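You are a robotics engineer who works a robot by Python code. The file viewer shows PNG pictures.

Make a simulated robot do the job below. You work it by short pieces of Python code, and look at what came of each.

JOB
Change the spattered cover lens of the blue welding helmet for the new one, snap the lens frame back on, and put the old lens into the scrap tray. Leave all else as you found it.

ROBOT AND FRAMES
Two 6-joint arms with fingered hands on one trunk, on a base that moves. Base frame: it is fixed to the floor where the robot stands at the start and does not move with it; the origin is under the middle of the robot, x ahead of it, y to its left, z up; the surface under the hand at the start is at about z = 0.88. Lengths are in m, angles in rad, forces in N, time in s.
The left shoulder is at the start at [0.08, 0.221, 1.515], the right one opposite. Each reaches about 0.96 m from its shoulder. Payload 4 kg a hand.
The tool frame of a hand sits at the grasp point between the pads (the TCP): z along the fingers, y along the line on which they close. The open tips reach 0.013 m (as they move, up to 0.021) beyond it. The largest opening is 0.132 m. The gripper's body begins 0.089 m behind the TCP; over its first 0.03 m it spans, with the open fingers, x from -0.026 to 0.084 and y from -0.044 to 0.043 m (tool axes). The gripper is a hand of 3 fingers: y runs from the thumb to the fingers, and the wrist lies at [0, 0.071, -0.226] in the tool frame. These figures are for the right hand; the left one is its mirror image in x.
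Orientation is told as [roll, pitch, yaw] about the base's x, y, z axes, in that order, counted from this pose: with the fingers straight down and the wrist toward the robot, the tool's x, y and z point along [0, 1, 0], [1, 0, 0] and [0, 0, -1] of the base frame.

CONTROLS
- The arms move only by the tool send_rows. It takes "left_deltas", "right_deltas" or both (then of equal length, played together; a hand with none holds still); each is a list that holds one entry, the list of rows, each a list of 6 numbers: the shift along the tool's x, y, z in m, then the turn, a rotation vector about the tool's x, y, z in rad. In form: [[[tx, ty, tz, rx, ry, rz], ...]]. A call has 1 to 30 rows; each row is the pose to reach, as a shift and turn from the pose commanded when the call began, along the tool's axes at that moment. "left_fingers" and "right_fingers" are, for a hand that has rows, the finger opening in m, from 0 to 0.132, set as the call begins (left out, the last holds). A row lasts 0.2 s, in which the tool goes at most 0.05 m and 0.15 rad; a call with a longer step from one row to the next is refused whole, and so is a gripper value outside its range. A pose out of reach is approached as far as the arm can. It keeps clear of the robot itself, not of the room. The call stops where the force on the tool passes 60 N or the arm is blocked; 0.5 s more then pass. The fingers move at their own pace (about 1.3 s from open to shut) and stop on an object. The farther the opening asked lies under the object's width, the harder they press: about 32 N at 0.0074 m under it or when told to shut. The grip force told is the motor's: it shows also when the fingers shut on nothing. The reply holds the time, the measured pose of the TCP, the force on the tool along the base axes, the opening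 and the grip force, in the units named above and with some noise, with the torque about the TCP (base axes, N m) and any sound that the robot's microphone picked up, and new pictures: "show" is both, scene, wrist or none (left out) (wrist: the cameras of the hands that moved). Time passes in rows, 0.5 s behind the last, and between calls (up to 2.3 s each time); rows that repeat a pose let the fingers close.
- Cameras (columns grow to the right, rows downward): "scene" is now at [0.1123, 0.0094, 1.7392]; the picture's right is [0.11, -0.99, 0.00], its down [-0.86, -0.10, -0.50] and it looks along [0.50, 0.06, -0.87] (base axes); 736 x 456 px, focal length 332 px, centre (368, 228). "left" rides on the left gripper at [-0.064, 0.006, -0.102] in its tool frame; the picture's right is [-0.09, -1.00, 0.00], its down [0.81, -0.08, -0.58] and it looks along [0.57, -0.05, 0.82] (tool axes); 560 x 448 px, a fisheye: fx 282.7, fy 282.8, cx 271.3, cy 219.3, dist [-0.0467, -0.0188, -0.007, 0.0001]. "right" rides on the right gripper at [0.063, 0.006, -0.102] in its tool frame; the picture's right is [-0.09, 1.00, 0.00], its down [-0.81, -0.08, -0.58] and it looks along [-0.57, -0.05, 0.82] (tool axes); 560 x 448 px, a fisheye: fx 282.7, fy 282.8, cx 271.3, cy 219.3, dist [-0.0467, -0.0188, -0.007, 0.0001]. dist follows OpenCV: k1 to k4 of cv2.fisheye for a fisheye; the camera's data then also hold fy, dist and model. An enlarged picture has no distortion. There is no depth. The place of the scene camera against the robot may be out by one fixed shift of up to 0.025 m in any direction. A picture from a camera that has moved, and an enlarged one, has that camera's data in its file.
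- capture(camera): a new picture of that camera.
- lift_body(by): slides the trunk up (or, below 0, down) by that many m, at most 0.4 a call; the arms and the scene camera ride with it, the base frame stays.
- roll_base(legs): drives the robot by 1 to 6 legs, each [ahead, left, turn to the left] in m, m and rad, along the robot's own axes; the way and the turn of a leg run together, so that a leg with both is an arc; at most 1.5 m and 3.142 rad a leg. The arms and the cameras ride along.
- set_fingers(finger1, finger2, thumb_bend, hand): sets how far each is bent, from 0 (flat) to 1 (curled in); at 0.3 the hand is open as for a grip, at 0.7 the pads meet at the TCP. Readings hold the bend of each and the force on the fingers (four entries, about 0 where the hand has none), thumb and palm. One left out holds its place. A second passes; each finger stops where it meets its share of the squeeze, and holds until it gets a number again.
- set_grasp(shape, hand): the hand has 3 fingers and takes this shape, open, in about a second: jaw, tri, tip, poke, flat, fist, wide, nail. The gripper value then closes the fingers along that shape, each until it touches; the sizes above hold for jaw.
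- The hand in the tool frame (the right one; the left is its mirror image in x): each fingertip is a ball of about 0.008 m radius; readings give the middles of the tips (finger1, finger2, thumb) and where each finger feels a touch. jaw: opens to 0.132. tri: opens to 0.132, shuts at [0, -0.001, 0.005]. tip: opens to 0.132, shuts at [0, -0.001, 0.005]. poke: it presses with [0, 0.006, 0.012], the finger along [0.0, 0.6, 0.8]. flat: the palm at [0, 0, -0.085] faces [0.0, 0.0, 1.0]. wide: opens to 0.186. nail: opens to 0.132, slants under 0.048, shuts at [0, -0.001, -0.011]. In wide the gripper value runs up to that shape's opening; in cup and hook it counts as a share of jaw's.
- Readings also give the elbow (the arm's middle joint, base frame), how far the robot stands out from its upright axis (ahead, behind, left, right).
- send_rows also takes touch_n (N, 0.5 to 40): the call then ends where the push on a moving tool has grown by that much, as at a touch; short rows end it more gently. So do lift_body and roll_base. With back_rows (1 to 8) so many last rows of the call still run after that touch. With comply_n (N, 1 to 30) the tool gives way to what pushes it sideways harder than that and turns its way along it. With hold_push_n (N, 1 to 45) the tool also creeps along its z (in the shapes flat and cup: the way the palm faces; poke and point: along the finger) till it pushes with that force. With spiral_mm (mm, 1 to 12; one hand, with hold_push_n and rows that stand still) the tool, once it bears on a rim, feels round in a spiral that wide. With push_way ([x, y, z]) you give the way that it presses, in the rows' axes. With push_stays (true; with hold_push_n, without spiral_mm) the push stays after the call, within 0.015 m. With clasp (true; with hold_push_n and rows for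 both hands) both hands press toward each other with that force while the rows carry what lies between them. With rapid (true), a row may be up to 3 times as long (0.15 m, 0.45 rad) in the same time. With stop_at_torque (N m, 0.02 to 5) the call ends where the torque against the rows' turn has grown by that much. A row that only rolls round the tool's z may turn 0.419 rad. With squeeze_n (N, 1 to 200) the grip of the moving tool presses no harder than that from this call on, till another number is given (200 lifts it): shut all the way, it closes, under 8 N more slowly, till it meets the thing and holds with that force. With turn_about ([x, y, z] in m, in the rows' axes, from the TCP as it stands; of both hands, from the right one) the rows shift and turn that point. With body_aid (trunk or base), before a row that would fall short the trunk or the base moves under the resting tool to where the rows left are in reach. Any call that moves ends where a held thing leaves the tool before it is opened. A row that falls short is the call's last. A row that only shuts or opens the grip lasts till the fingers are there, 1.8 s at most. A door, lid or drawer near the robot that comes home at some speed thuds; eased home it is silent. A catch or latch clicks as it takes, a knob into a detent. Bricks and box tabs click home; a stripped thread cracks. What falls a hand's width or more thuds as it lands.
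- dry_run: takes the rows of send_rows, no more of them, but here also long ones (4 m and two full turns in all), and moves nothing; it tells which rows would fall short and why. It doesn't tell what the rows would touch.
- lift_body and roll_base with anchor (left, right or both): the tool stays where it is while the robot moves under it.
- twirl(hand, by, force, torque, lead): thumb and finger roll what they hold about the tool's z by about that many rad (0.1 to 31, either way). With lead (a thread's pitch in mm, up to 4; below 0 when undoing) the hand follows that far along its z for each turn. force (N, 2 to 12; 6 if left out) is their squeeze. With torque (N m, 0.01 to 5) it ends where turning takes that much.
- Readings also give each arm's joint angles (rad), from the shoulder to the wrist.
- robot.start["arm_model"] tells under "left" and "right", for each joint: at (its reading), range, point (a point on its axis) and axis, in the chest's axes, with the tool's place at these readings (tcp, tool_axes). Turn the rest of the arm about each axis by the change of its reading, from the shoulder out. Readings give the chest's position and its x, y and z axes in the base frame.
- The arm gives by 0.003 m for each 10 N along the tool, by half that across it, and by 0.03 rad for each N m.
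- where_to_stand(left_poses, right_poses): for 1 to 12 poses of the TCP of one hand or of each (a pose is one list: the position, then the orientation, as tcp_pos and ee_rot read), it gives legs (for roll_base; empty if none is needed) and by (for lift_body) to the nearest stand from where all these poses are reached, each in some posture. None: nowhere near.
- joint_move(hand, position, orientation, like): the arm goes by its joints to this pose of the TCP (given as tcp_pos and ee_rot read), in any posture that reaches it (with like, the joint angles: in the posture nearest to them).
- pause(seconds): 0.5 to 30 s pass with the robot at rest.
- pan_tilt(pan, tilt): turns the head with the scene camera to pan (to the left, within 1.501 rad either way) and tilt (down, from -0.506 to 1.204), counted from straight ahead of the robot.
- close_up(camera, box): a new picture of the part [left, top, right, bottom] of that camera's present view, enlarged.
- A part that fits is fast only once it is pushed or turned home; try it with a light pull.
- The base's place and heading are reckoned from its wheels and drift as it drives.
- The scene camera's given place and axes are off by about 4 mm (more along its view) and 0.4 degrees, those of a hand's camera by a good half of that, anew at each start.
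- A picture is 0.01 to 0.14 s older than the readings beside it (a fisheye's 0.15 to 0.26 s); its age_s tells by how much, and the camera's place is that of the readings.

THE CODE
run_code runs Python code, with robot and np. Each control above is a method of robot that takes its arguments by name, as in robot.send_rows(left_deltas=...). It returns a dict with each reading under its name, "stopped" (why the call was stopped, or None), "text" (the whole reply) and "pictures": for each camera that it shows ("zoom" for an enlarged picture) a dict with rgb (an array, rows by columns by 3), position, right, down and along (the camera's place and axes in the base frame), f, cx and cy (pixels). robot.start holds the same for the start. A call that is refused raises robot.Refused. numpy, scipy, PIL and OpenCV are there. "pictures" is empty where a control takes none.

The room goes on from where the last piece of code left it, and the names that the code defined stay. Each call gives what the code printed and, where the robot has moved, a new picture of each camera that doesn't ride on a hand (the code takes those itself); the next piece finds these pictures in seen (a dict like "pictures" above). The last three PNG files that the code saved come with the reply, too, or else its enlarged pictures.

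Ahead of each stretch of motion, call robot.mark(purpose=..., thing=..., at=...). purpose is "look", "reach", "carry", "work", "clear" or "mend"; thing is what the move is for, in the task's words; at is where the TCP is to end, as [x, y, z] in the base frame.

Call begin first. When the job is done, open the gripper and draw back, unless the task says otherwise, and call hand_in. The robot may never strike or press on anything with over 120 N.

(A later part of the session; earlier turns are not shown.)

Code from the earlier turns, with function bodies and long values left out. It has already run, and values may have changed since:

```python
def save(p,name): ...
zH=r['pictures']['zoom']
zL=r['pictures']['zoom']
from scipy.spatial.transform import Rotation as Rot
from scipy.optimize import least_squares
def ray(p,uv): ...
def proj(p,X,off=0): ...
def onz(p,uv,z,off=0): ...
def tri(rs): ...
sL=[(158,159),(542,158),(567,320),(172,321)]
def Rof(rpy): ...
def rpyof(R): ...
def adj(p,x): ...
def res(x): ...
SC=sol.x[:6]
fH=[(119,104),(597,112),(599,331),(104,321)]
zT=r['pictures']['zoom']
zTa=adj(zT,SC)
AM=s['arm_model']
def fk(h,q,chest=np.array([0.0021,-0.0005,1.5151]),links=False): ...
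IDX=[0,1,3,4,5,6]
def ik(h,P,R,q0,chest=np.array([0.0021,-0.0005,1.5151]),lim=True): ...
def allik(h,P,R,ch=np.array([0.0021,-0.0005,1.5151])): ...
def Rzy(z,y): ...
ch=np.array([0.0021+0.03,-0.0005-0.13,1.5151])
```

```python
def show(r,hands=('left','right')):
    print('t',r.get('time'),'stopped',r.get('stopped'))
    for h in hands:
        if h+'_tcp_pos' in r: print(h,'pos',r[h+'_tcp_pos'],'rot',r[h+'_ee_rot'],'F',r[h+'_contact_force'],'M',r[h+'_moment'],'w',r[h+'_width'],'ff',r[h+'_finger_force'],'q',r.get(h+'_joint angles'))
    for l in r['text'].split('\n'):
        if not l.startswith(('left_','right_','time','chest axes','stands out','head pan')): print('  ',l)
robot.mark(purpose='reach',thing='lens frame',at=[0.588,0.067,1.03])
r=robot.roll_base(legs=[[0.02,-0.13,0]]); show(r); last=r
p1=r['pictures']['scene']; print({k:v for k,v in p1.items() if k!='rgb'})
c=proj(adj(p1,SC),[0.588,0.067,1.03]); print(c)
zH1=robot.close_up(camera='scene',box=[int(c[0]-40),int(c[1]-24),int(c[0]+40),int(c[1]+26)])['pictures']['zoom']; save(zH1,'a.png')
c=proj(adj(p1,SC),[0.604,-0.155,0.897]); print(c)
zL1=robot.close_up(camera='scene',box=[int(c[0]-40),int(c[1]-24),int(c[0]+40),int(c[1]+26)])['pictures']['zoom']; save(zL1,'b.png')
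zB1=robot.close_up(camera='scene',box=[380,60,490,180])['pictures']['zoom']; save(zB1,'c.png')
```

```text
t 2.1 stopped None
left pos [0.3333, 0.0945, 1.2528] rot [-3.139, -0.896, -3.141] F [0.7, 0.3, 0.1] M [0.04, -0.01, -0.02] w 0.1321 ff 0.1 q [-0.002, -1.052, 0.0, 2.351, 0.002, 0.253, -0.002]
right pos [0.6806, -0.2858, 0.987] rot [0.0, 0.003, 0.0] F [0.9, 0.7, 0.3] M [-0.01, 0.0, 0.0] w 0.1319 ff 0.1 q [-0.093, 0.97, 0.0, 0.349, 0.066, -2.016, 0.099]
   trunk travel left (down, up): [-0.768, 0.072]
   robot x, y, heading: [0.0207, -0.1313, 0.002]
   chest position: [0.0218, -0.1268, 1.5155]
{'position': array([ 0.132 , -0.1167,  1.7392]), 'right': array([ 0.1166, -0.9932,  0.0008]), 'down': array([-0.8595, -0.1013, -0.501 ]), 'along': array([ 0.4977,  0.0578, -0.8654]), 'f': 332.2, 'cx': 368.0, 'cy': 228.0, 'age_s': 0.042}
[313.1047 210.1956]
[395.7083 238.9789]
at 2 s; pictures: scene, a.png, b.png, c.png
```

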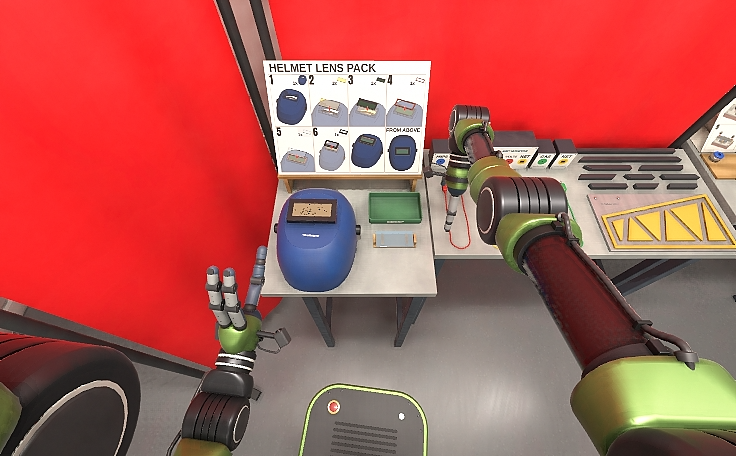

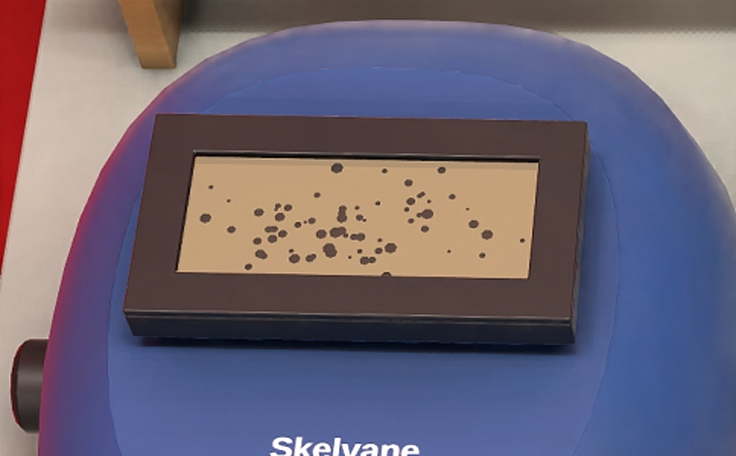

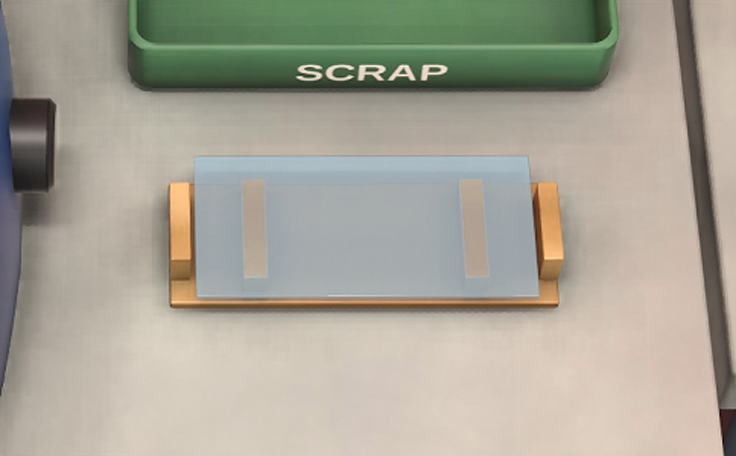

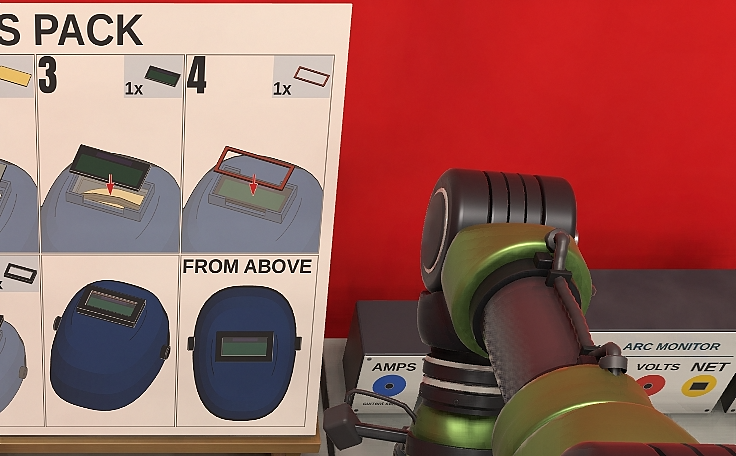

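```python
sL1=[(194,156),(528,156),(539,296),(197,297)]
for a,b in zip(sL,sL1): print('lens',tri([ray(adj(zL,SC),a),ray(adj(zL1,SC),b)]), onz(adj(zL1,SC),b,0.8973))
fH1=[(155,113),(587,122),(574,320),(123,311)]
for a,b in zip(fH,fH1): print('frame',tri([ray(adj(zH,SC),a),ray(adj(zH1,SC),b)]))
for a,b in [((181.5,219),(205,218)),((322,164),(337,168)),((495,238),(487,234.5)),((438,166),(441.5,170)),((234,273),(248.5,266.5)),((492,261),(482,255.5))]:
    print('spot',tri([ray(adj(zH,SC),a),ray(adj(zH1,SC),b)]))
print('logo',tri([ray(adj(zT,SC),(228,222)),ray(adj(zH1,SC),(272,441))]))
zB2=robot.close_up(camera='scene',box=[380,128,430,176])['pictures']['zoom']; save(zB2,'a.png')
zB3=robot.close_up(camera='scene',box=[352,92,426,124])['pictures']['zoom']; save(zB3,'b.png')
zB4=robot.close_up(camera='scene',box=[262,180,382,300])['pictures']['zoom']; save(zB4,'c.png')
ch=np.array(last['chest position'])
for h,P,R,q0 in (('left',[0.588,0.067,1.085],Rof([0,0,0.1+np.pi/2]),[0.1,.34,0,1.75,.78,-1.97,1.93]),('right',[0.53,0.03,1.07],Rzy([0.1,0.45,-0.89],[-1,-0.1,0]),[-.5,.4,0,1.4,-.3,-1.2,-2.6])):
    q1,e=ik(h,np.array(P),R,q0,ch); print(h,q1,e); qs=np.array(last[h+'_joint angles'])
    for t in np.linspace(0,1,11):
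        p,rr=fk(h,qs+(q1-qs)*t,ch); print('  ',np.round(p,3),np.round(rr[:,2],2),np.round(rr[:,1],2))
```

```text
lens (array([ 0.6112, -0.0958,  0.9173]), [0.00020493449899329258, 0.0002049344989936589]) [ 0.6229 -0.0951  0.8973]
lens (array([ 0.6237, -0.2001,  0.9184]), [0.00019544623049219304, 0.00019544623049219472]) [ 0.6364 -0.202   0.8973]
lens (array([ 0.575 , -0.2062,  0.9173]), [0.0003899352985961977, 0.0003899352985961958]) [ 0.586  -0.2081  0.8973]
lens (array([ 0.564, -0.102,  0.913]), [0.00023587177543181733, 0.00023587177543189677]) [ 0.5723 -0.1016  0.8973]
frame (array([0.604 , 0.1287, 1.0489]), [6.300148348763338e-06, 6.300148348716122e-06])
frame (array([0.6168, 0.0084, 1.0481]), [9.992157887502144e-05, 9.992157887518079e-05])
frame (array([0.5557, 0.0021, 1.0421]), [7.65621004590791e-05, 7.65621004587712e-05])
frame (array([0.5397, 0.1219, 1.0484]), [0.00021121136008246685, 0.00021121136008259888])
spot (array([0.5747, 0.1084, 1.0437]), [0.00011237655784599503, 0.00011237655784628881])
spot (array([0.5958, 0.0759, 1.0434]), [4.257036641619268e-05, 4.257036641623296e-05])
spot (array([0.579 , 0.0303, 1.0435]), [7.506607390030659e-05, 7.506607390016797e-05])
spot (array([0.5986, 0.0468, 1.0437]), [3.405583010042348e-05, 3.4055830100464595e-05])
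spot (array([0.5611, 0.0933, 1.0427]), [4.6438758697243646e-05, 4.643875869719206e-05])
spot (array([0.5718, 0.0302, 1.044 ]), [5.032452816929768e-05, 5.032452816941448e-05])
logo (array([0.5168, 0.0795, 1.0264]), [1.7367233190321367e-05, 1.7367233190274553e-05])
left [ 0.0903  0.354   0.      1.7227  0.7629 -1.9465  1.9208] 2.1431533856425795e-13
   [0.332 0.093 1.256] [ 0.78 -0.    0.63] [-0.63  0.    0.78]
   [0.384 0.121 1.205] [0.85 0.18 0.49] [-0.52  0.2   0.83]
   [0.433 0.139 1.153] [0.9  0.32 0.3 ] [-0.42  0.4   0.82]
   [0.478 0.148 1.104] [0.91 0.41 0.07] [-0.32  0.59  0.74]
   [0.518 0.146 1.061] [ 0.88  0.43 -0.17] [-0.25  0.75  0.62]
   [0.55  0.135 1.029] [ 0.82  0.4  -0.41] [-0.19  0.86  0.47]
   [0.575 0.117 1.009] [ 0.72  0.32 -0.62] [-0.15  0.94  0.32]
   [0.59  0.097 1.005] [ 0.58  0.22 -0.79] [-0.13  0.98  0.18]
   [0.597 0.079 1.017] [ 0.4   0.12 -0.91] [-0.12  0.99  0.08]
   [0.596 0.068 1.044] [ 0.21  0.04 -0.98] [-0.11  0.99  0.02]
   [0.588 0.067 1.085] [ 0.  0. -1.] [-0.1  1.  -0. ]
right [-0.6819  0.1882  0.      1.8071 -0.1873 -1.0837 -2.3448] 1.053555604784711e-11
   [ 0.679 -0.287  0.988] [-0.  0. -1.] [ 1.  0. -0.]
   [ 0.701 -0.233  0.978] [ 0.14  0.15 -0.98] [0.95 0.24 0.17]
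   [ 0.71  -0.178  0.976] [ 0.21  0.31 -0.93] [0.82 0.47 0.34]
   [ 0.708 -0.126  0.98 ] [ 0.23  0.45 -0.86] [0.59 0.64 0.49]
   [ 0.694 -0.08   0.988] [ 0.2   0.56 -0.8 ] [0.3  0.75 0.6 ]
   [ 0.671 -0.041  0.998] [ 0.14  0.63 -0.77] [-0.03  0.77  0.63]
   [ 0.642 -0.011  1.008] [ 0.06  0.65 -0.75] [-0.36  0.72  0.59]
   [0.61 0.01 1.02] [ 0.    0.64 -0.77] [-0.64  0.59  0.48]
   [0.58  0.023 1.032] [-0.02  0.59 -0.81] [-0.86  0.41  0.31]
   [0.553 0.029 1.048] [ 0.01  0.52 -0.86] [-0.98  0.19  0.1 ]
   [0.53 0.03 1.07] [ 0.1   0.45 -0.89] [-0.99 -0.04 -0.13]
at 2 s; pictures: a.png, b.png, c.png
```

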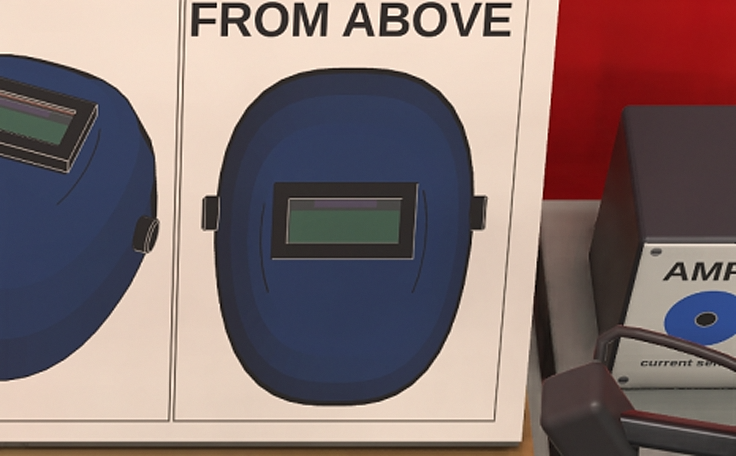

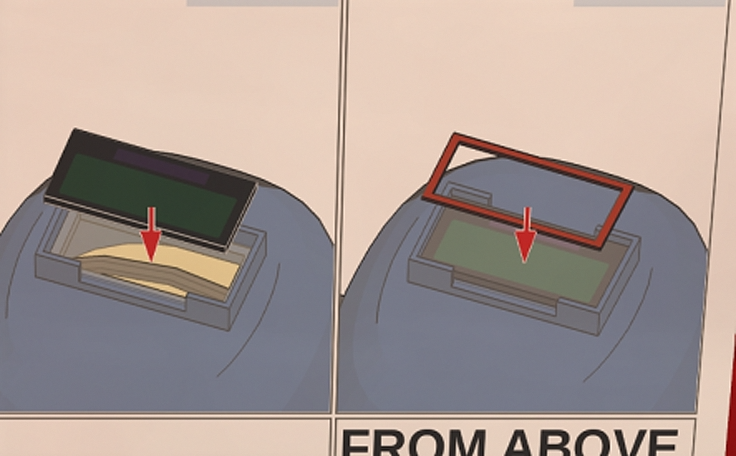

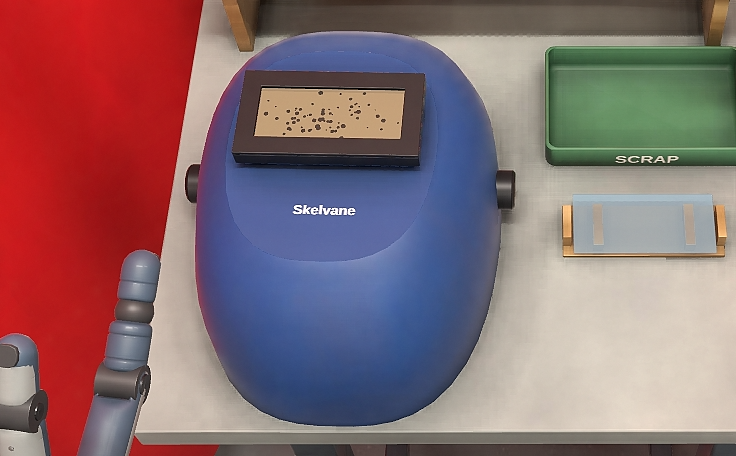

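```python
from scipy.spatial.transform import Slerp
def pose(h,r=None):
    r=r or last; return np.array(r[h+'_tcp_pos'],float),Rof(r[h+'_ee_rot'])
def torows(P0,Rm0,path):
    rows=[];prev=np.zeros(3)
    for P,R in path:
        v=Rot.from_matrix(Rm0.T@R).as_rotvec(); n=np.linalg.norm(v)
        if n>1e-6:
            v2=v-2*np.pi*v/n
            if np.linalg.norm(v2-prev)<np.linalg.norm(v-prev): v=v2
        prev=v; rows.append([float(x) for x in np.r_[Rm0.T@(P-P0),v]])
    return rows
def steps(P0,Rm0,path):
    pp=[(P0,Rm0)]+list(path)
    return max(np.linalg.norm(b[0]-a[0]) for a,b in zip(pp,pp[1:])),max(Rot.from_matrix(a[1].T@b[1]).magnitude() for a,b in zip(pp,pp[1:]))
def ease(n,a=0.15):
    t=(np.arange(n)+.5)/n; w=np.minimum(1,np.minimum(t,1-t)/a+0.25); return np.cumsum(w)/w.sum()
def bez(pts,t):
    pts=[np.array(p,float) for p in pts]
    while len(pts)>1: pts=[a+(b-a)*t for a,b in zip(pts,pts[1:])]
    return pts[0]
def check(h,path,r=None):
    r=r or last; q=np.array(r[h+'_joint angles']); ch=np.array(r['chest position']); out=[]
    for P,R in path:
        q,e=ik(h,P,R,q,ch); out.append((q,e))
    return out
yawF=0.101
RF=Rof([0,0,yawF+np.pi/2]); RHold=Rzy([0.2,0.45,-0.87],[-1,-0.1,0])
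N=24; ts=ease(N); ch=np.array(last['chest position'])
PLh=np.array([0.589,0.070,1.085]); PRh=np.array([0.512,0.045,1.06])
qL0=np.array(last['left_joint angles']); qR0=np.array(last['right_joint angles'])
qL1,_=ik('left',PLh,RF,[0.1,.34,0,1.75,.78,-1.97,1.93],ch); qR1,_=ik('right',PRh,RHold,[-.5,.4,0,1.4,-.3,-1.2,-2.6],ch)
PL0,RL0=pose('left'); PR0,RR0=pose('right')
pathL=[(bez([PL0,[0.50,0.13,1.15],PLh],t),fk('left',qL0+(qL1-qL0)*t,ch)[1]) for t in ts]
pathR=[(bez([PR0,[0.66,-0.22,1.04],[0.53,-0.08,1.10],PRh],t),fk('right',qR0+(qR1-qR0)*t,ch)[1]) for t in ts]
pathL=[(p,Rot.from_matrix(R).as_matrix()) for p,R in pathL]; pathR=[(p,Rot.from_matrix(R).as_matrix()) for p,R in pathR]
print(steps(PL0,RL0,pathL),steps(PR0,RR0,pathR))
for (a,b),(c,d),pl,pr in zip(check('left',pathL),check('right',pathR),pathL,pathR):
    wl=fk('left',a,ch,True)[2]; wr=fk('right',c,ch,True)[2]
    print(np.round(pl[0],3),np.round(a[[4,5,6]],2),round(b,3),np.round(wl[5],2),'|',np.round(pr[0],3),np.round(c[[4,5,6]],2),round(d,3),np.round(wr[5],2))
rowsL=torows(PL0,RL0,pathL); rowsR=torows(PR0,RR0,pathR)
d=robot.dry_run(left_deltas=[rowsL],right_deltas=[rowsR]); print(d['text'])
```

```text
(np.float64(0.017064228776781133), 0.1385637775029629) (np.float64(0.01966672817119746), 0.15423496035093248)
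[0.339 0.096 1.249] [ 0.69  0.27 -0.61] 0.0 [0.12 0.09 1.17] | [ 0.679 -0.282  0.99 ] [ 0.05 -2.01  0.05] 0.004 [ 0.75 -0.28  1.22]
[0.349 0.098 1.243] [ 1.25  0.4  -1.06] 0.0 [0.12 0.08 1.17] | [ 0.677 -0.276  0.995] [ 0.03 -2.01 -0.03] 0.014 [ 0.75 -0.28  1.22]
[0.363 0.1   1.234] [ 1.55  0.48 -1.23] 0.0 [0.13 0.08 1.18] | [ 0.672 -0.266  1.002] [ 0.   -2.01 -0.16] 0.027 [ 0.75 -0.27  1.22]
[0.377 0.102 1.225] [ 1.8   0.51 -1.35] 0.0 [0.15 0.07 1.19] | [ 0.667 -0.255  1.009] [-0.02 -2.01 -0.3 ] 0.038 [ 0.73 -0.27  1.22]
[0.391 0.104 1.217] [ 2.04  0.52 -1.47] 0.0 [0.16 0.06 1.2 ] | [ 0.66  -0.243  1.016] [-0.04 -2.01 -0.43] 0.036 [ 0.66 -0.27  1.23]
[0.405 0.106 1.208] [ 2.3   0.54 -1.61] 0.0 [0.17 0.06 1.21] | [ 0.652 -0.23   1.023] [-0.06 -2.01 -0.56] 0.03 [ 0.64 -0.27  1.24]
[0.418 0.107 1.2  ] [ 2.55  0.59 -1.74] 0.0 [0.19 0.06 1.22] | [ 0.644 -0.217  1.03 ] [-0.08 -2.01 -0.68] 0.022 [ 0.62 -0.26  1.25]
[0.432 0.107 1.191] [ 2.77  0.66 -1.85] 0.0 [0.2  0.06 1.24] | [ 0.635 -0.203  1.036] [-0.1  -2.01 -0.8 ] 0.013 [ 0.61 -0.25  1.26]
[0.444 0.108 1.183] [ 2.86  0.77 -1.82] 0.005 [0.22 0.05 1.25] | [ 0.625 -0.189  1.042] [-0.11 -2.01 -0.91] 0.003 [ 0.59 -0.24  1.27]
[0.457 0.108 1.175] [ 2.86  0.88 -1.71] 0.015 [0.24 0.04 1.25] | [ 0.616 -0.174  1.048] [-0.12 -1.97 -1.02] 0.0 [ 0.58 -0.23  1.27]
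[0.469 0.107 1.167] [ 2.86  0.97 -1.61] 0.027 [0.26 0.03 1.26] | [ 0.605 -0.158  1.054] [-0.13 -1.92 -1.13] 0.0 [ 0.56 -0.22  1.28]
[0.481 0.106 1.159] [ 2.86  1.05 -1.51] 0.04 [0.27 0.02 1.26] | [ 0.595 -0.143  1.058] [-0.14 -1.86 -1.24] 0.0 [ 0.55 -0.21  1.28]
[0.492 0.105 1.152] [ 2.86  1.13 -1.43] 0.054 [0.29 0.01 1.27] | [ 0.585 -0.126  1.063] [-0.14 -1.8  -1.34] 0.0 [ 0.53 -0.2   1.28]
[0.503 0.103 1.145] [ 2.86  1.19 -1.35] 0.068 [0.31 0.   1.27] | [ 0.575 -0.11   1.066] [-0.15 -1.73 -1.44] 0.0 [ 0.52 -0.19  1.28]
[0.514 0.101 1.137] [ 2.86  1.25 -1.28] 0.082 [ 0.33 -0.01  1.27] | [ 0.565 -0.093  1.069] [-0.16 -1.67 -1.54] 0.0 [ 0.5  -0.18  1.28]
[0.524 0.099 1.13 ] [ 2.86  1.3  -1.22] 0.096 [ 0.35 -0.01  1.28] | [ 0.556 -0.076  1.071] [-0.17 -1.6  -1.63] 0.0 [ 0.49 -0.16  1.28]
[0.535 0.096 1.123] [ 2.86  1.35 -1.16] 0.11 [ 0.37 -0.02  1.28] | [ 0.547 -0.059  1.073] [-0.19 -1.52 -1.72] 0.0 [ 0.48 -0.15  1.28]
[0.545 0.092 1.116] [ 2.86  1.41 -1.12] 0.124 [ 0.39 -0.03  1.28] | [ 0.539 -0.042  1.073] [-0.21 -1.45 -1.81] 0.0 [ 0.46 -0.13  1.28]
[0.554 0.089 1.11 ] [ 2.86  1.46 -1.08] 0.137 [ 0.41 -0.04  1.28] | [ 0.532 -0.024  1.073] [-0.23 -1.37 -1.89] 0.0 [ 0.45 -0.12  1.27]
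[0.563 0.085 1.103] [ 2.86  1.52 -1.06] 0.15 [ 0.44 -0.05  1.28] | [ 0.525 -0.007  1.071] [-0.26 -1.28 -1.98] 0.0 [ 0.44 -0.1   1.27]
[0.572 0.08  1.097] [ 2.86  1.58 -1.04] 0.161 [ 0.46 -0.06  1.28] | [0.52  0.011 1.069] [-0.29 -1.19 -2.05] 0.0 [ 0.42 -0.09  1.26]
[0.58  0.076 1.091] [ 2.86  1.64 -1.04] 0.17 [ 0.49 -0.06  1.28] | [0.515 0.027 1.065] [-0.32 -1.1  -2.12] 0.0 [ 0.41 -0.07  1.25]
[0.586 0.072 1.087] [ 2.86  1.68 -1.04] 0.176 [ 0.5  -0.07  1.28] | [0.513 0.038 1.062] [-0.35 -1.04 -2.16] 0.0 [ 0.4  -0.06  1.25]
[0.589 0.07  1.085] [ 2.86  1.7  -1.05] 0.179 [ 0.51 -0.07  1.28] | [0.512 0.045 1.06 ] [-0.37 -1.   -2.19] 0.0 [ 0.4  -0.06  1.24]
left hand would fall short: row 9, 10, 11, 12, 13, 14, 15, 16, 17, 18, 19, 20, 21, 22, 23, 24 (row 9: joint 4 at its end (1 is at the shoulder); short by 0.006 m and 0.052 rad; another posture of the arm reaches the last pose; with body_aid the robot looks for a place from which the rows are in reach)
right hand would fall short: row 1, 2, 3, 4, 5, 6, 7, 8, 9, 10, 11, 12, 13, 14, 15, 16, 17, 18, 19, 20, 21, 22, 23, 24 (row 1: joint 5 at its end (1 is at the shoulder); short by 0.005 m and 0.052 rad; another posture of the arm reaches the last pose; with body_aid the robot looks for a place from which the rows are in reach)
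left fingertips at the last pose, as now bent (base frame): [[0.593, 0.144, 1.082], [0.569, 0.142, 1.082], [0.596, -0.005, 1.082]]
right fingertips at the last pose, as now bent (base frame): [[0.44, 0.036, 1.034], [0.438, 0.058, 1.045], [0.584, 0.045, 1.073]]
at 2 s; pictures: scene
```

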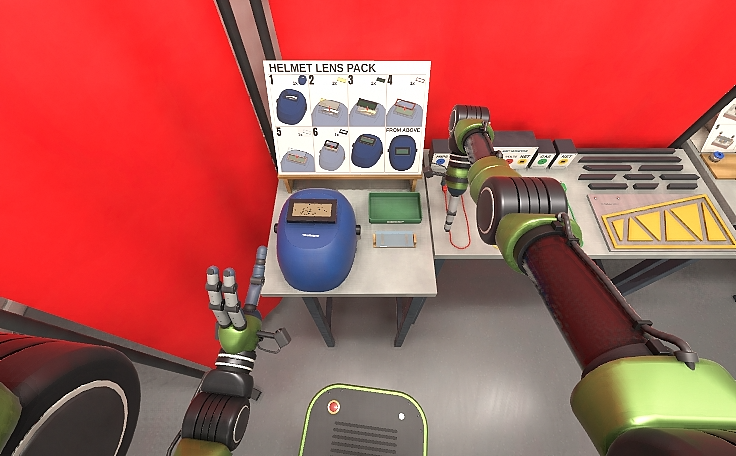

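```python
def posik(h,P,wr,q0,ch):
    def f(x):
        q=np.array([x[0],x[1],0,x[2],*wr]); return fk(h,q,ch)[0]-P
    rg=np.array(AM[h]['range'])[[0,1,3]]; rg[2,0]=0.22
    o=least_squares(f,np.clip(np.array(q0)[[0,1,3]],rg[:,0]+1e-3,rg[:,1]-1e-3),bounds=(rg[:,0],rg[:,1])); x=o.x
    return np.array([x[0],x[1],0,x[2],*wr]),np.linalg.norm(o.fun)
def orth(R): return Rot.from_matrix(R).as_matrix()
def jpath(h,Pctrl,Wctrl,ts,r=None):
    r=r or last; ch=np.array(r['chest position']); q=np.array(r[h+'_joint angles']); out=[];qs=[]
    for t in ts:
        q,e=posik(h,bez(Pctrl,t),bez(Wctrl,t),q,ch); p,R=fk(h,q,ch); out.append((p,orth(R))); qs.append(q)
    return out,qs
N=26; ts=ease(N)
wl0,wl1=qL0[4:],qL1[4:]; wr0,wr1=qR0[4:],qR1[4:]
pathL,qsL=jpath('left',[PL0,[0.47,0.12,1.15],PLh],[wl0,[0,-0.9,0.1],[0.45,-1.5,1.1],wl1],ts)
pathR,qsR=jpath('right',[PR0,[0.66,-0.22,1.04],[0.53,-0.08,1.10],PRh],[wr0,[0,-1.7,-0.7],[-0.1,-1.4,-1.5],wr1],ts)
print(steps(PL0,RL0,pathL),steps(PR0,RR0,pathR))
for a,c,pl,pr in list(zip(qsL,qsR,pathL,pathR))[::2]:
    wl=fk('left',a,ch,True)[2]; wr=fk('right',c,ch,True)[2]
    print(np.round(pl[0],3),np.round(a[IDX],2),np.round(wl[5],2),'|',np.round(pr[0],3),np.round(c[IDX],2),np.round(wr[5],2),np.round(pr[1][:,2],2))
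rowsL=torows(PL0,RL0,pathL); rowsR=torows(PR0,RR0,pathR)
d=robot.dry_run(left_deltas=[rowsL],right_deltas=[rowsR]); print(d['text'])
```

```text
(np.float64(0.014136758578241612), 0.13822596601220216) (np.float64(0.02157183076880576), 0.1575547575791653)
[0.338 0.095 1.25 ] [ 0.   -1.05  2.36  0.    0.2   0.  ] [0.11 0.09 1.17] | [ 0.68  -0.283  0.99 ] [-0.1   0.99  0.31  0.06 -2.    0.06] [ 0.75 -0.29  1.22] [-0.    0.02 -1.  ]
[0.355 0.098 1.237] [-0.   -1.05  2.42  0.01 -0.01  0.04] [0.12 0.09 1.19] | [ 0.683 -0.267  0.991] [-0.1   1.04  0.22  0.05 -1.94 -0.09] [ 0.75 -0.28  1.22] [ 0.    0.11 -0.99]
[0.378 0.101 1.22 ] [-0.02 -1.    2.48  0.03 -0.27  0.12] [0.14 0.09 1.21] | [ 0.693 -0.242  0.986] [-0.12  1.03  0.22  0.03 -1.86 -0.29] [ 0.75 -0.27  1.21] [ 0.04  0.22 -0.97]
[0.4   0.103 1.204] [-0.03 -0.93  2.52  0.07 -0.51  0.22] [0.17 0.09 1.23] | [ 0.698 -0.214  0.982] [-0.15  1.03  0.22  0.01 -1.78 -0.49] [ 0.75 -0.25  1.21] [ 0.05  0.32 -0.94]
[0.422 0.103 1.189] [-0.04 -0.83  2.54  0.13 -0.73  0.36] [0.19 0.09 1.24] | [ 0.697 -0.181  0.98 ] [-0.18  1.02  0.22 -0.02 -1.7  -0.69] [ 0.74 -0.23  1.21] [ 0.03  0.41 -0.91]
[0.444 0.103 1.174] [-0.03 -0.72  2.54  0.19 -0.93  0.51] [0.22 0.09 1.26] | [ 0.691 -0.145  0.979] [-0.23  1.02  0.22 -0.04 -1.62 -0.89] [ 0.73 -0.2   1.21] [-0.02  0.47 -0.88]
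[0.466 0.101 1.159] [-0.01 -0.59  2.52  0.26 -1.11  0.69] [0.26 0.09 1.27] | [ 0.681 -0.107  0.98 ] [-0.29  1.02  0.22 -0.08 -1.54 -1.09] [ 0.72 -0.16  1.21] [-0.1   0.5  -0.86]
[0.487 0.099 1.146] [ 0.01 -0.46  2.48  0.34 -1.28  0.88] [0.29 0.1  1.28] | [ 0.666 -0.068  0.981] [-0.36  1.02  0.22 -0.11 -1.46 -1.28] [ 0.71 -0.12  1.21] [-0.19  0.5  -0.85]
[0.508 0.095 1.132] [ 0.04 -0.32  2.42  0.43 -1.44  1.08] [0.33 0.1  1.29] | [ 0.649 -0.029  0.983] [-0.44  1.03  0.22 -0.15 -1.37 -1.47] [ 0.69 -0.07  1.21] [-0.27  0.45 -0.85]
[0.529 0.09  1.12 ] [ 0.06 -0.17  2.33  0.51 -1.58  1.29] [0.38 0.11 1.3 ] | [0.631 0.01  0.985] [-0.52  1.04  0.22 -0.2  -1.28 -1.66] [ 0.67 -0.02  1.22] [-0.33  0.36 -0.87]
[0.549 0.084 1.107] [ 0.09 -0.01  2.2   0.6  -1.71  1.5 ] [0.43 0.12 1.31] | [0.612 0.046 0.987] [-0.61  1.04  0.22 -0.25 -1.19 -1.84] [0.64 0.03 1.22] [-0.36  0.25 -0.9 ]
[0.57  0.078 1.096] [ 0.1   0.16  2.01  0.69 -1.84  1.72] [0.5  0.13 1.31] | [0.594 0.08  0.987] [-0.69  1.05  0.22 -0.31 -1.09 -2.02] [0.61 0.07 1.22] [-0.34  0.12 -0.93]
[0.585 0.072 1.087] [ 0.1   0.31  1.79  0.75 -1.93  1.88] [0.56 0.14 1.31] | [0.582 0.103 0.987] [-0.76  1.05  0.22 -0.36 -1.02 -2.16] [0.58 0.1  1.22] [-0.28  0.02 -0.96]
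left hand would fall short: row 22, 23 (row 22: the arm would meet the other arm; short by 0.006 m and 0.07 rad; another posture of the arm reaches the last pose; with body_aid the robot looks for a place from which the rows are in reach)
right hand would fall short: row 23 (row 23: the arm would meet the other arm; short by 0.014 m and 0.14 rad; another posture of the arm reaches the last pose; with body_aid the robot looks for a place from which the rows are in reach)
left fingertips at the last pose, as now bent (base frame): [[0.593, 0.144, 1.082], [0.569, 0.142, 1.082], [0.596, -0.005, 1.082]]
right fingertips at the last pose, as now bent (base frame): [[0.504, 0.098, 1.001], [0.504, 0.122, 1.001], [0.648, 0.106, 0.963]]
at 2 s; pictures: scene
```

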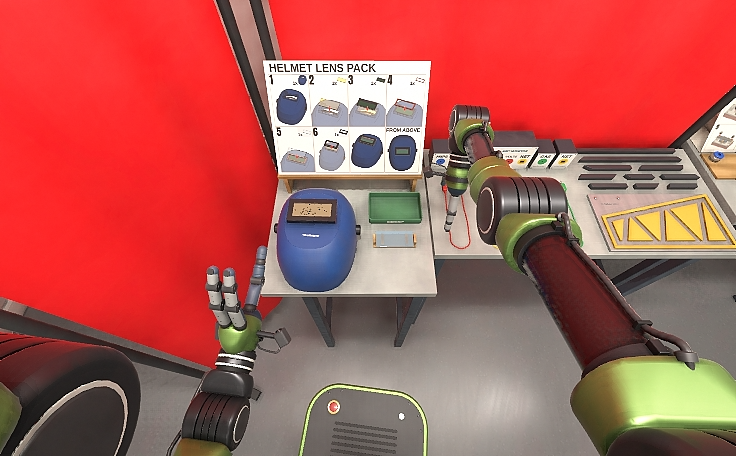

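```python
def jpath(h,Pctrl,Wctrl,ts,r=None):
    r=r or last; ch=np.array(r['chest position']); q=np.array(r[h+'_joint angles']); out=[];qs=[]
    for t in ts:
        q0=q.copy(); q0[3]=max(q0[3],1.0); q0[1]=min(q0[1],0.7)
        q,e=posik(h,bez(Pctrl,t),bez(Wctrl,t),q0,ch)
        if e>0.002: print('short',h,round(t,2),round(e,4))
        p,R=fk(h,q,ch); out.append((p,orth(R))); qs.append(q)
    return out,qs
pathR,qsR=jpath('right',[PR0,[0.64,-0.22,1.05],[0.53,-0.08,1.10],PRh],[wr0,[0.05,-1.9,-0.7],[-0.1,-1.4,-1.5],wr1],ts)
print(steps(PL0,RL0,pathL),steps(PR0,RR0,pathR))
for c,pr in list(zip(qsR,pathR))[::2]+[(qsR[-1],pathR[-1])]:
    wr=fk('right',c,ch,True)[2]
    print(np.round(pr[0],3),np.round(c[IDX],2),np.round(wr[5],2),np.round(pr[1][:,2],2))
rowsL=torows(PL0,RL0,pathL); rowsR=torows(PR0,RR0,pathR)
d=robot.dry_run(left_deltas=[rowsL],right_deltas=[rowsR]); print(d['text'])
```

```text
(np.float64(0.014136758578241612), 0.13822596601220216) (np.float64(0.01772846852198659), 0.4384609197198455)
[ 0.679 -0.283  0.99 ] [-0.1   0.48  1.26  0.07 -2.01  0.06] [ 0.65 -0.3   1.22] [ 0.42  0.06 -0.91]
[ 0.67  -0.269  1.002] [-0.1   0.4   1.41  0.06 -1.98 -0.09] [ 0.62 -0.3   1.23] [ 0.49  0.17 -0.86]
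[ 0.656 -0.248  1.017] [-0.11  0.31  1.56  0.05 -1.93 -0.29] [ 0.59 -0.29  1.24] [ 0.54  0.29 -0.79]
[ 0.64  -0.225  1.03 ] [-0.13  0.24  1.68  0.03 -1.87 -0.49] [ 0.56 -0.29  1.24] [ 0.55  0.41 -0.72]
[ 0.623 -0.199  1.043] [-0.17  0.18  1.77  0.01 -1.79 -0.69] [ 0.53 -0.27  1.25] [ 0.53  0.51 -0.67]
[ 0.606 -0.172  1.053] [-0.21  0.13  1.84 -0.02 -1.71 -0.89] [ 0.51 -0.26  1.25] [ 0.48  0.6  -0.64]
[ 0.588 -0.143  1.062] [-0.27  0.1   1.89 -0.06 -1.61 -1.09] [ 0.49 -0.24  1.25] [ 0.42  0.66 -0.63]
[ 0.571 -0.112  1.069] [-0.34  0.08  1.93 -0.1  -1.52 -1.28] [ 0.47 -0.22  1.26] [ 0.34  0.69 -0.64]
[ 0.554 -0.081  1.073] [-0.42  0.07  1.95 -0.14 -1.41 -1.47] [ 0.45 -0.19  1.26] [ 0.26  0.69 -0.67]
[ 0.54  -0.049  1.074] [-0.51  0.07  1.95 -0.19 -1.31 -1.66] [ 0.44 -0.16  1.26] [ 0.21  0.67 -0.72]
[ 0.528 -0.017  1.073] [-0.6   0.08  1.93 -0.25 -1.2  -1.84] [ 0.42 -0.13  1.26] [ 0.17  0.61 -0.77]
[0.518 0.015 1.068] [-0.69  0.1   1.89 -0.31 -1.1  -2.02] [ 0.41 -0.09  1.25] [ 0.17  0.54 -0.83]
[0.513 0.039 1.062] [-0.76  0.12  1.84 -0.36 -1.02 -2.16] [ 0.4  -0.06  1.24] [ 0.19  0.47 -0.86]
[0.512 0.045 1.06 ] [-0.78  0.13  1.82 -0.37 -1.   -2.19] [ 0.4  -0.06  1.24] [ 0.2   0.45 -0.87]
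right hand would fall short: row 1, 2, 3, 4, 5, 6, 7, 8, 9, 10, 11, 12, 13, 14, 15, 16, 17, 18, 19, 20, 21, 22, 23, 24, 25, 26 (row 1: joint 5 at its end (1 is at the shoulder); short by 0.005 m and 0.436 rad; another posture of the arm reaches the last pose; with body_aid the robot looks for a place from which the rows are in reach)
left fingertips at the last pose, as now bent (base frame): [[0.593, 0.144, 1.082], [0.569, 0.142, 1.082], [0.596, -0.005, 1.082]]
right fingertips at the last pose, as now bent (base frame): [[0.44, 0.036, 1.034], [0.438, 0.058, 1.045], [0.584, 0.045, 1.073]]
at 2 s; pictures: scene
```

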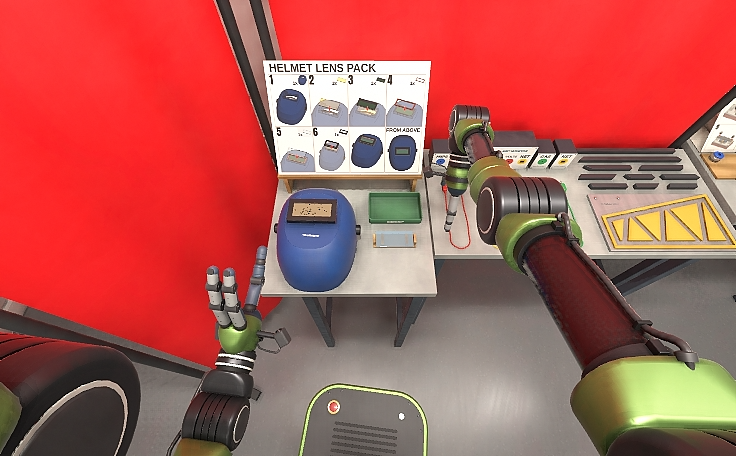

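```python
from scipy.optimize import brentq
N=27; ts=ease(N)
pathL,qsL=jpath('left',[PL0,[0.47,0.12,1.15],PLh],[wl0,[0,-0.9,0.1],[0.45,-1.5,1.1],wl1],ts)
pathR=[];qsR=[]
for t in ts:
    q=qR0+(qR1-qR0)*t; q[0]=bez([[qR0[0]],[qR0[0]-0.15],[qR1[0]]],t)[0]
    zt=bez([PR0,[0,0,1.04],[0,0,1.10],PRh],t)[2]
    def f(d):
        qq=q.copy(); qq[1]+=d; return fk('right',qq,ch)[0][2]-zt
    q[1]+=brentq(f,-0.4,0.4); p,R=fk('right',q,ch); pathR.append((p,orth(R))); qsR.append(q)
print(steps(PL0,RL0,pathL),steps(PR0,RR0,pathR))
for c,pr in list(zip(qsR,pathR))[::2]:
    wr=fk('right',c,ch,True)[2]; cam=pr[0]+pr[1]@np.array([0.084,0,-0.1]); fg=pr[0]+pr[1]@np.array([0,0.08,0])
    print(np.round(pr[0],3),np.round(c[IDX],2),np.round(wr[5],2),np.round(cam,2),np.round(fg,2))
rowsL=torows(PL0,RL0,pathL); rowsR=torows(PR0,RR0,pathR)
d=robot.dry_run(left_deltas=[rowsL],right_deltas=[rowsR]); print(d['text'])
```

```text
(np.float64(0.013633492219341707), 0.13460450304880664) (np.float64(0.024031360218562454), 0.1384863137322723)
[ 0.686 -0.282  0.989] [-0.1   0.96  0.37  0.06 -2.    0.06] [ 0.75 -0.28  1.22] [ 0.68 -0.2   1.09] [ 0.77 -0.28  0.99]
[ 0.717 -0.26   0.999] [-0.12  0.94  0.46  0.03 -1.94 -0.07] [ 0.75 -0.27  1.23] [ 0.69 -0.19  1.1 ] [ 0.8  -0.25  1.01]
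[ 0.747 -0.228  1.012] [-0.15  0.9   0.58 -0.   -1.86 -0.26] [ 0.75 -0.25  1.25] [ 0.69 -0.17  1.11] [ 0.82 -0.2   1.04]
[ 0.765 -0.192  1.024] [-0.19  0.86  0.7  -0.04 -1.78 -0.44] [ 0.74 -0.23  1.26] [ 0.68 -0.16  1.12] [ 0.82 -0.15  1.06]
[ 0.771 -0.155  1.036] [-0.23  0.8   0.82 -0.07 -1.69 -0.63] [ 0.72 -0.2   1.26] [ 0.67 -0.14  1.12] [ 0.81 -0.1   1.08]
[ 0.767 -0.117  1.047] [-0.27  0.74  0.94 -0.11 -1.61 -0.81] [ 0.7  -0.18  1.27] [ 0.66 -0.13  1.11] [ 0.79 -0.06  1.1 ]
[ 0.753 -0.081  1.056] [-0.32  0.68  1.06 -0.14 -1.53 -1.  ] [ 0.68 -0.15  1.27] [ 0.64 -0.12  1.11] [ 0.76 -0.02  1.11]
[ 0.731 -0.046  1.064] [-0.38  0.61  1.18 -0.18 -1.45 -1.18] [ 0.65 -0.13  1.27] [ 0.62 -0.11  1.11] [0.71 0.02 1.11]
[ 0.702 -0.016  1.069] [-0.44  0.54  1.29 -0.21 -1.36 -1.37] [ 0.61 -0.11  1.27] [ 0.61 -0.1   1.1 ] [0.66 0.04 1.11]
[0.667 0.01  1.072] [-0.51  0.47  1.41 -0.25 -1.28 -1.55] [ 0.57 -0.08  1.27] [ 0.59 -0.09  1.1 ] [0.61 0.06 1.1 ]
[0.627 0.03  1.073] [-0.58  0.38  1.53 -0.28 -1.2  -1.74] [ 0.53 -0.07  1.26] [ 0.57 -0.08  1.1 ] [0.56 0.07 1.09]
[0.582 0.043 1.07 ] [-0.66  0.29  1.65 -0.32 -1.12 -1.92] [ 0.48 -0.06  1.26] [ 0.54 -0.08  1.1 ] [0.51 0.07 1.07]
[0.537 0.047 1.064] [-0.73  0.19  1.76 -0.35 -1.04 -2.1 ] [ 0.43 -0.05  1.25] [ 0.52 -0.07  1.11] [0.46 0.06 1.05]
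[0.512 0.045 1.06 ] [-0.78  0.13  1.82 -0.37 -1.   -2.19] [ 0.4  -0.06  1.24] [ 0.5  -0.08  1.11] [0.43 0.05 1.04]
every row is in reach
left fingertips at the last pose, as now bent (base frame): [[0.593, 0.144, 1.082], [0.569, 0.142, 1.082], [0.596, -0.005, 1.082]]
right fingertips at the last pose, as now bent (base frame): [[0.44, 0.036, 1.034], [0.438, 0.058, 1.045], [0.584, 0.045, 1.073]]
at 2 s; pictures: scene
```

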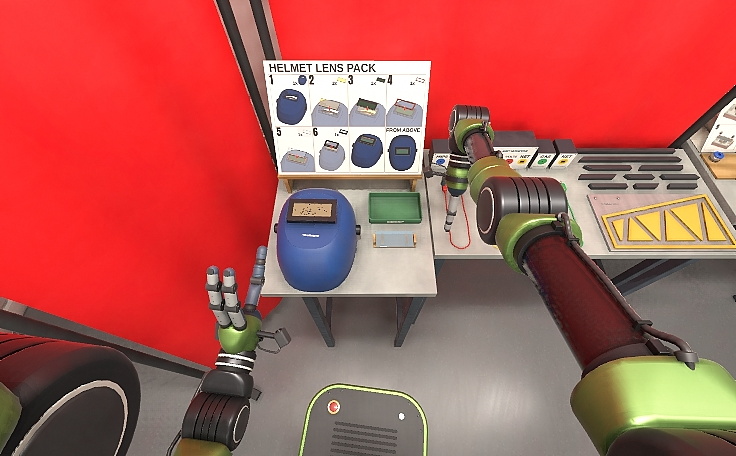

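```python
pathR=[];qsR=[];q=qR0.copy()
for t in ts:
    P=bez([PR0,[0.66,-0.23,1.03],[0.53,-0.08,1.11],PRh],t)
    q[3]=bez([[qR0[3]],[1.75],[1.95],[qR1[3]]],t)[0]; q[4]=qR0[4]+(qR1[4]-qR0[4])*t; q[6]=bez([[qR0[6]],[-0.6],[qR1[6]]],t)[0]
    def f(x):
        qq=q.copy(); qq[[0,1,5]]=x; return fk('right',qq,ch)[0]-P
    o=least_squares(f,q[[0,1,5]]); q=q.copy(); q[[0,1,5]]=o.x
    p,R=fk('right',q,ch); pathR.append((p,orth(R))); qsR.append(q.copy())
print(steps(PL0,RL0,pathL),steps(PR0,RR0,pathR))
for c,pr in list(zip(qsR,pathR))[::2]:
    wr=fk('right',c,ch,True)[2]; cam=pr[0]+pr[1]@np.array([0.084,0,-0.1]); fg=pr[0]+pr[1]@np.array([0,0.08,0])
    print(np.round(pr[0],3),np.round(c[IDX],2),np.round(wr[5],2),np.round(cam,2),np.round(fg,2))
rowsL=torows(PL0,RL0,pathL); rowsR=torows(PR0,RR0,pathR)
d=robot.dry_run(left_deltas=[rowsL],right_deltas=[rowsR]); print(d['text'])
```

```text
(np.float64(0.013633492219341707), 0.13460450304880664) (np.float64(0.01792733314095351), 0.19703907179962082)
[ 0.68  -0.283  0.989] [-0.1   0.94  0.41  0.06 -2.04  0.08] [ 0.75 -0.28  1.22] [ 0.68 -0.2   1.09] [ 0.76 -0.28  0.99]
[ 0.674 -0.272  0.997] [-0.12  0.84  0.65  0.03 -2.14 -0.01] [ 0.74 -0.27  1.23] [ 0.66 -0.19  1.1 ] [ 0.75 -0.26  1.  ]
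[ 0.664 -0.253  1.009] [-0.14  0.71  0.92 -0.   -2.22 -0.14] [ 0.71 -0.26  1.24] [ 0.63 -0.18  1.11] [ 0.74 -0.23  1.02]
[ 0.65  -0.232  1.022] [-0.18  0.6   1.15 -0.04 -2.25 -0.28] [ 0.68 -0.24  1.26] [ 0.6  -0.17  1.13] [ 0.72 -0.2   1.04]
[ 0.635 -0.208  1.034] [-0.22  0.51  1.35 -0.07 -2.24 -0.44] [ 0.64 -0.23  1.27] [ 0.57 -0.16  1.14] [ 0.7  -0.17  1.06]
[ 0.618 -0.182  1.046] [-0.26  0.43  1.51 -0.11 -2.2  -0.6 ] [ 0.61 -0.21  1.28] [ 0.53 -0.16  1.14] [ 0.67 -0.13  1.08]
[ 0.6   -0.154  1.056] [-0.31  0.37  1.63 -0.14 -2.13 -0.78] [ 0.57 -0.2   1.29] [ 0.5  -0.15  1.14] [ 0.64 -0.09  1.1 ]
[ 0.582 -0.124  1.065] [-0.37  0.31  1.73 -0.18 -2.04 -0.96] [ 0.54 -0.18  1.29] [ 0.48 -0.15  1.14] [ 0.6  -0.06  1.11]
[ 0.564 -0.094  1.071] [-0.43  0.27  1.79 -0.21 -1.92 -1.16] [ 0.51 -0.16  1.29] [ 0.46 -0.14  1.14] [ 0.56 -0.03  1.11]
[ 0.548 -0.062  1.075] [-0.51  0.24  1.83 -0.25 -1.78 -1.38] [ 0.49 -0.13  1.29] [ 0.46 -0.14  1.13] [0.52 0.   1.11]
[ 0.534 -0.031  1.076] [-0.58  0.21  1.85 -0.28 -1.62 -1.6 ] [ 0.46 -0.11  1.29] [ 0.46 -0.13  1.12] [0.48 0.02 1.1 ]
[0.522 0.001 1.072] [-0.66  0.19  1.85 -0.32 -1.41 -1.83] [ 0.44 -0.08  1.28] [ 0.47 -0.11  1.12] [0.45 0.04 1.09]
[0.515 0.03  1.065] [-0.74  0.16  1.84 -0.35 -1.17 -2.06] [ 0.41 -0.06  1.26] [ 0.49 -0.09  1.11] [0.44 0.04 1.06]
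[0.512 0.045 1.06 ] [-0.78  0.13  1.82 -0.37 -1.   -2.19] [ 0.4  -0.06  1.24] [ 0.5  -0.08  1.11] [0.43 0.05 1.04]
right hand would fall short: row 1, 2, 3, 4, 5, 6, 7, 8, 9, 10, 11, 12, 13, 14, 15, 16, 17, 18, 19, 20, 21, 22, 23, 24, 25, 26, 27 (row 1: joint 5 at its end (1 is at the shoulder); short by 0.003 m and 0.017 rad; another posture of the arm reaches the last pose; with body_aid the robot looks for a place from which the rows are in reach)
left fingertips at the last pose, as now bent (base frame): [[0.593, 0.144, 1.082], [0.569, 0.142, 1.082], [0.596, -0.005, 1.082]]
right fingertips at the last pose, as now bent (base frame): [[0.44, 0.036, 1.034], [0.438, 0.058, 1.045], [0.584, 0.045, 1.073]]
at 2 s; pictures: scene
```

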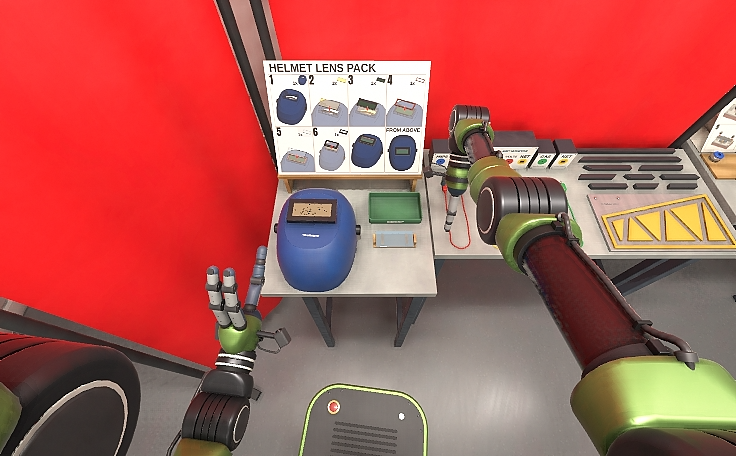

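```python
def fkfast(h,Q,chest):
    m=AM[h]; n=len(Q); R=np.tile(np.eye(3),(n,1,1)); t=np.zeros((n,3))
    for i in IDX:
        a=np.array(m['axis'][i]); a=a/np.linalg.norm(a); p=np.array(m['point'][i])
        Ri=Rot.from_rotvec(np.outer(Q[:,i]-m['at'][i],a)).as_matrix()
        t=t+np.einsum('nij,nj->ni',R,p-Ri@p); R=R@Ri
    return R@np.array(m['tcp'])+t+chest, R@orth(np.array(m['tool_axes']).T)
from scipy.special import comb
def Qof(c,tt,q0,q1):
    C=np.zeros((len(c)//6+2,7)); C[0]=q0; C[-1]=q1; C[1:-1][:,IDX]=c.reshape(-1,6); n=len(C)-1
    B=np.array([comb(n,k)*tt**k*(1-tt)**(n-k) for k in range(n+1)]).T; return B@C
tt=np.linspace(0,1,31); ref=np.array([bez([PR0,[0.67,-0.23,1.02],[0.54,-0.08,1.11],PRh],t) for t in tt])
def cost(c):
    Q=Qof(c,tt,qR0,qR1); P,R=fkfast('right',Q,ch)
    dr=Rot.from_matrix(np.transpose(R[:-1],(0,2,1))@R[1:]).as_rotvec()
    return np.r_[((P-ref)*8).ravel(),dr.ravel()*3,np.diff(Q,axis=0).ravel()*1.0,np.maximum(0,-1.97-Q[2:,5])*30,np.maximum(0,0.3-Q[:,3])*30]
c0=np.array([(qR0+(qR1-qR0)*k/6)[IDX] for k in range(1,6)]).ravel()
o=least_squares(cost,c0); Q=Qof(o.x,ts,qR0,qR1); P,R=fkfast('right',Q,ch)
pathR=list(zip(P,R)); qsR=Q
print(steps(PL0,RL0,pathL),steps(PR0,RR0,pathR))
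for c,pr in list(zip(qsR,pathR))[::2]:
    wr=fk('right',c,ch,True)[2]; cam=pr[0]+pr[1]@np.array([0.084,0,-0.1]); fg=pr[0]+pr[1]@np.array([0,0.08,0])
    print(np.round(pr[0],3),np.round(c[IDX],2),np.round(wr[5],2),np.round(cam,2),np.round(fg,2))
rowsL=torows(PL0,RL0,pathL); rowsR=torows(PR0,RR0,pathR)
d=robot.dry_run(left_deltas=[rowsL],right_deltas=[rowsR]); print(d['text'])
```

```text
(np.float64(0.013633492219341707), 0.13460450304880664) (np.float64(0.020797861979429264), 0.169804586301465)
[ 0.685 -0.284  0.983] [-0.1   0.94  0.4   0.03 -2.    0.05] [ 0.75 -0.28  1.21] [ 0.68 -0.2   1.08] [ 0.76 -0.28  0.99]
[ 0.699 -0.27   0.972] [-0.15  0.79  0.68 -0.1  -1.97 -0.15] [ 0.72 -0.26  1.21] [ 0.66 -0.19  1.07] [ 0.77 -0.25  0.99]
[ 0.691 -0.25   0.984] [-0.2   0.59  1.06 -0.25 -1.97 -0.4 ] [ 0.67 -0.23  1.22] [ 0.61 -0.19  1.07] [ 0.75 -0.21  1.01]
[ 0.665 -0.23   1.008] [-0.26  0.44  1.37 -0.36 -1.96 -0.63] [ 0.62 -0.21  1.24] [ 0.57 -0.19  1.08] [ 0.71 -0.17  1.04]
[ 0.64  -0.209  1.029] [-0.32  0.34  1.57 -0.45 -1.93 -0.83] [ 0.57 -0.19  1.25] [ 0.53 -0.19  1.09] [ 0.67 -0.14  1.06]
[ 0.622 -0.183  1.044] [-0.38  0.28  1.69 -0.5  -1.86 -1.  ] [ 0.54 -0.17  1.26] [ 0.5  -0.18  1.1 ] [ 0.63 -0.11  1.07]
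[ 0.607 -0.154  1.053] [-0.44  0.24  1.76 -0.54 -1.77 -1.16] [ 0.51 -0.15  1.27] [ 0.49 -0.18  1.1 ] [ 0.6  -0.08  1.08]
[ 0.592 -0.123  1.06 ] [-0.51  0.2   1.81 -0.56 -1.67 -1.31] [ 0.48 -0.13  1.27] [ 0.48 -0.17  1.11] [ 0.57 -0.05  1.08]
[ 0.573 -0.092  1.067] [-0.57  0.17  1.87 -0.57 -1.56 -1.46] [ 0.46 -0.12  1.27] [ 0.47 -0.16  1.11] [ 0.53 -0.03  1.08]
[ 0.554 -0.063  1.074] [-0.63  0.13  1.91 -0.55 -1.45 -1.61] [ 0.43 -0.11  1.27] [ 0.47 -0.15  1.11] [ 0.5  -0.01  1.08]
[ 0.537 -0.032  1.076] [-0.68  0.11  1.92 -0.52 -1.33 -1.77] [ 0.41 -0.09  1.27] [ 0.47 -0.14  1.12] [0.47 0.01 1.08]
[0.526 0.001 1.072] [-0.73  0.11  1.89 -0.47 -1.19 -1.93] [ 0.4  -0.08  1.26] [ 0.48 -0.11  1.12] [0.45 0.03 1.06]
[0.518 0.032 1.063] [-0.76  0.13  1.84 -0.41 -1.06 -2.09] [ 0.4  -0.06  1.25] [ 0.5  -0.09  1.11] [0.44 0.04 1.05]
[0.512 0.045 1.06 ] [-0.78  0.13  1.82 -0.37 -1.   -2.19] [ 0.4  -0.06  1.24] [ 0.5  -0.08  1.11] [0.43 0.05 1.04]
every row is in reach
left fingertips at the last pose, as now bent (base frame): [[0.593, 0.144, 1.082], [0.569, 0.142, 1.082], [0.596, -0.005, 1.082]]
right fingertips at the last pose, as now bent (base frame): [[0.44, 0.036, 1.034], [0.438, 0.058, 1.045], [0.584, 0.045, 1.073]]
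at 2 s; pictures: scene
```

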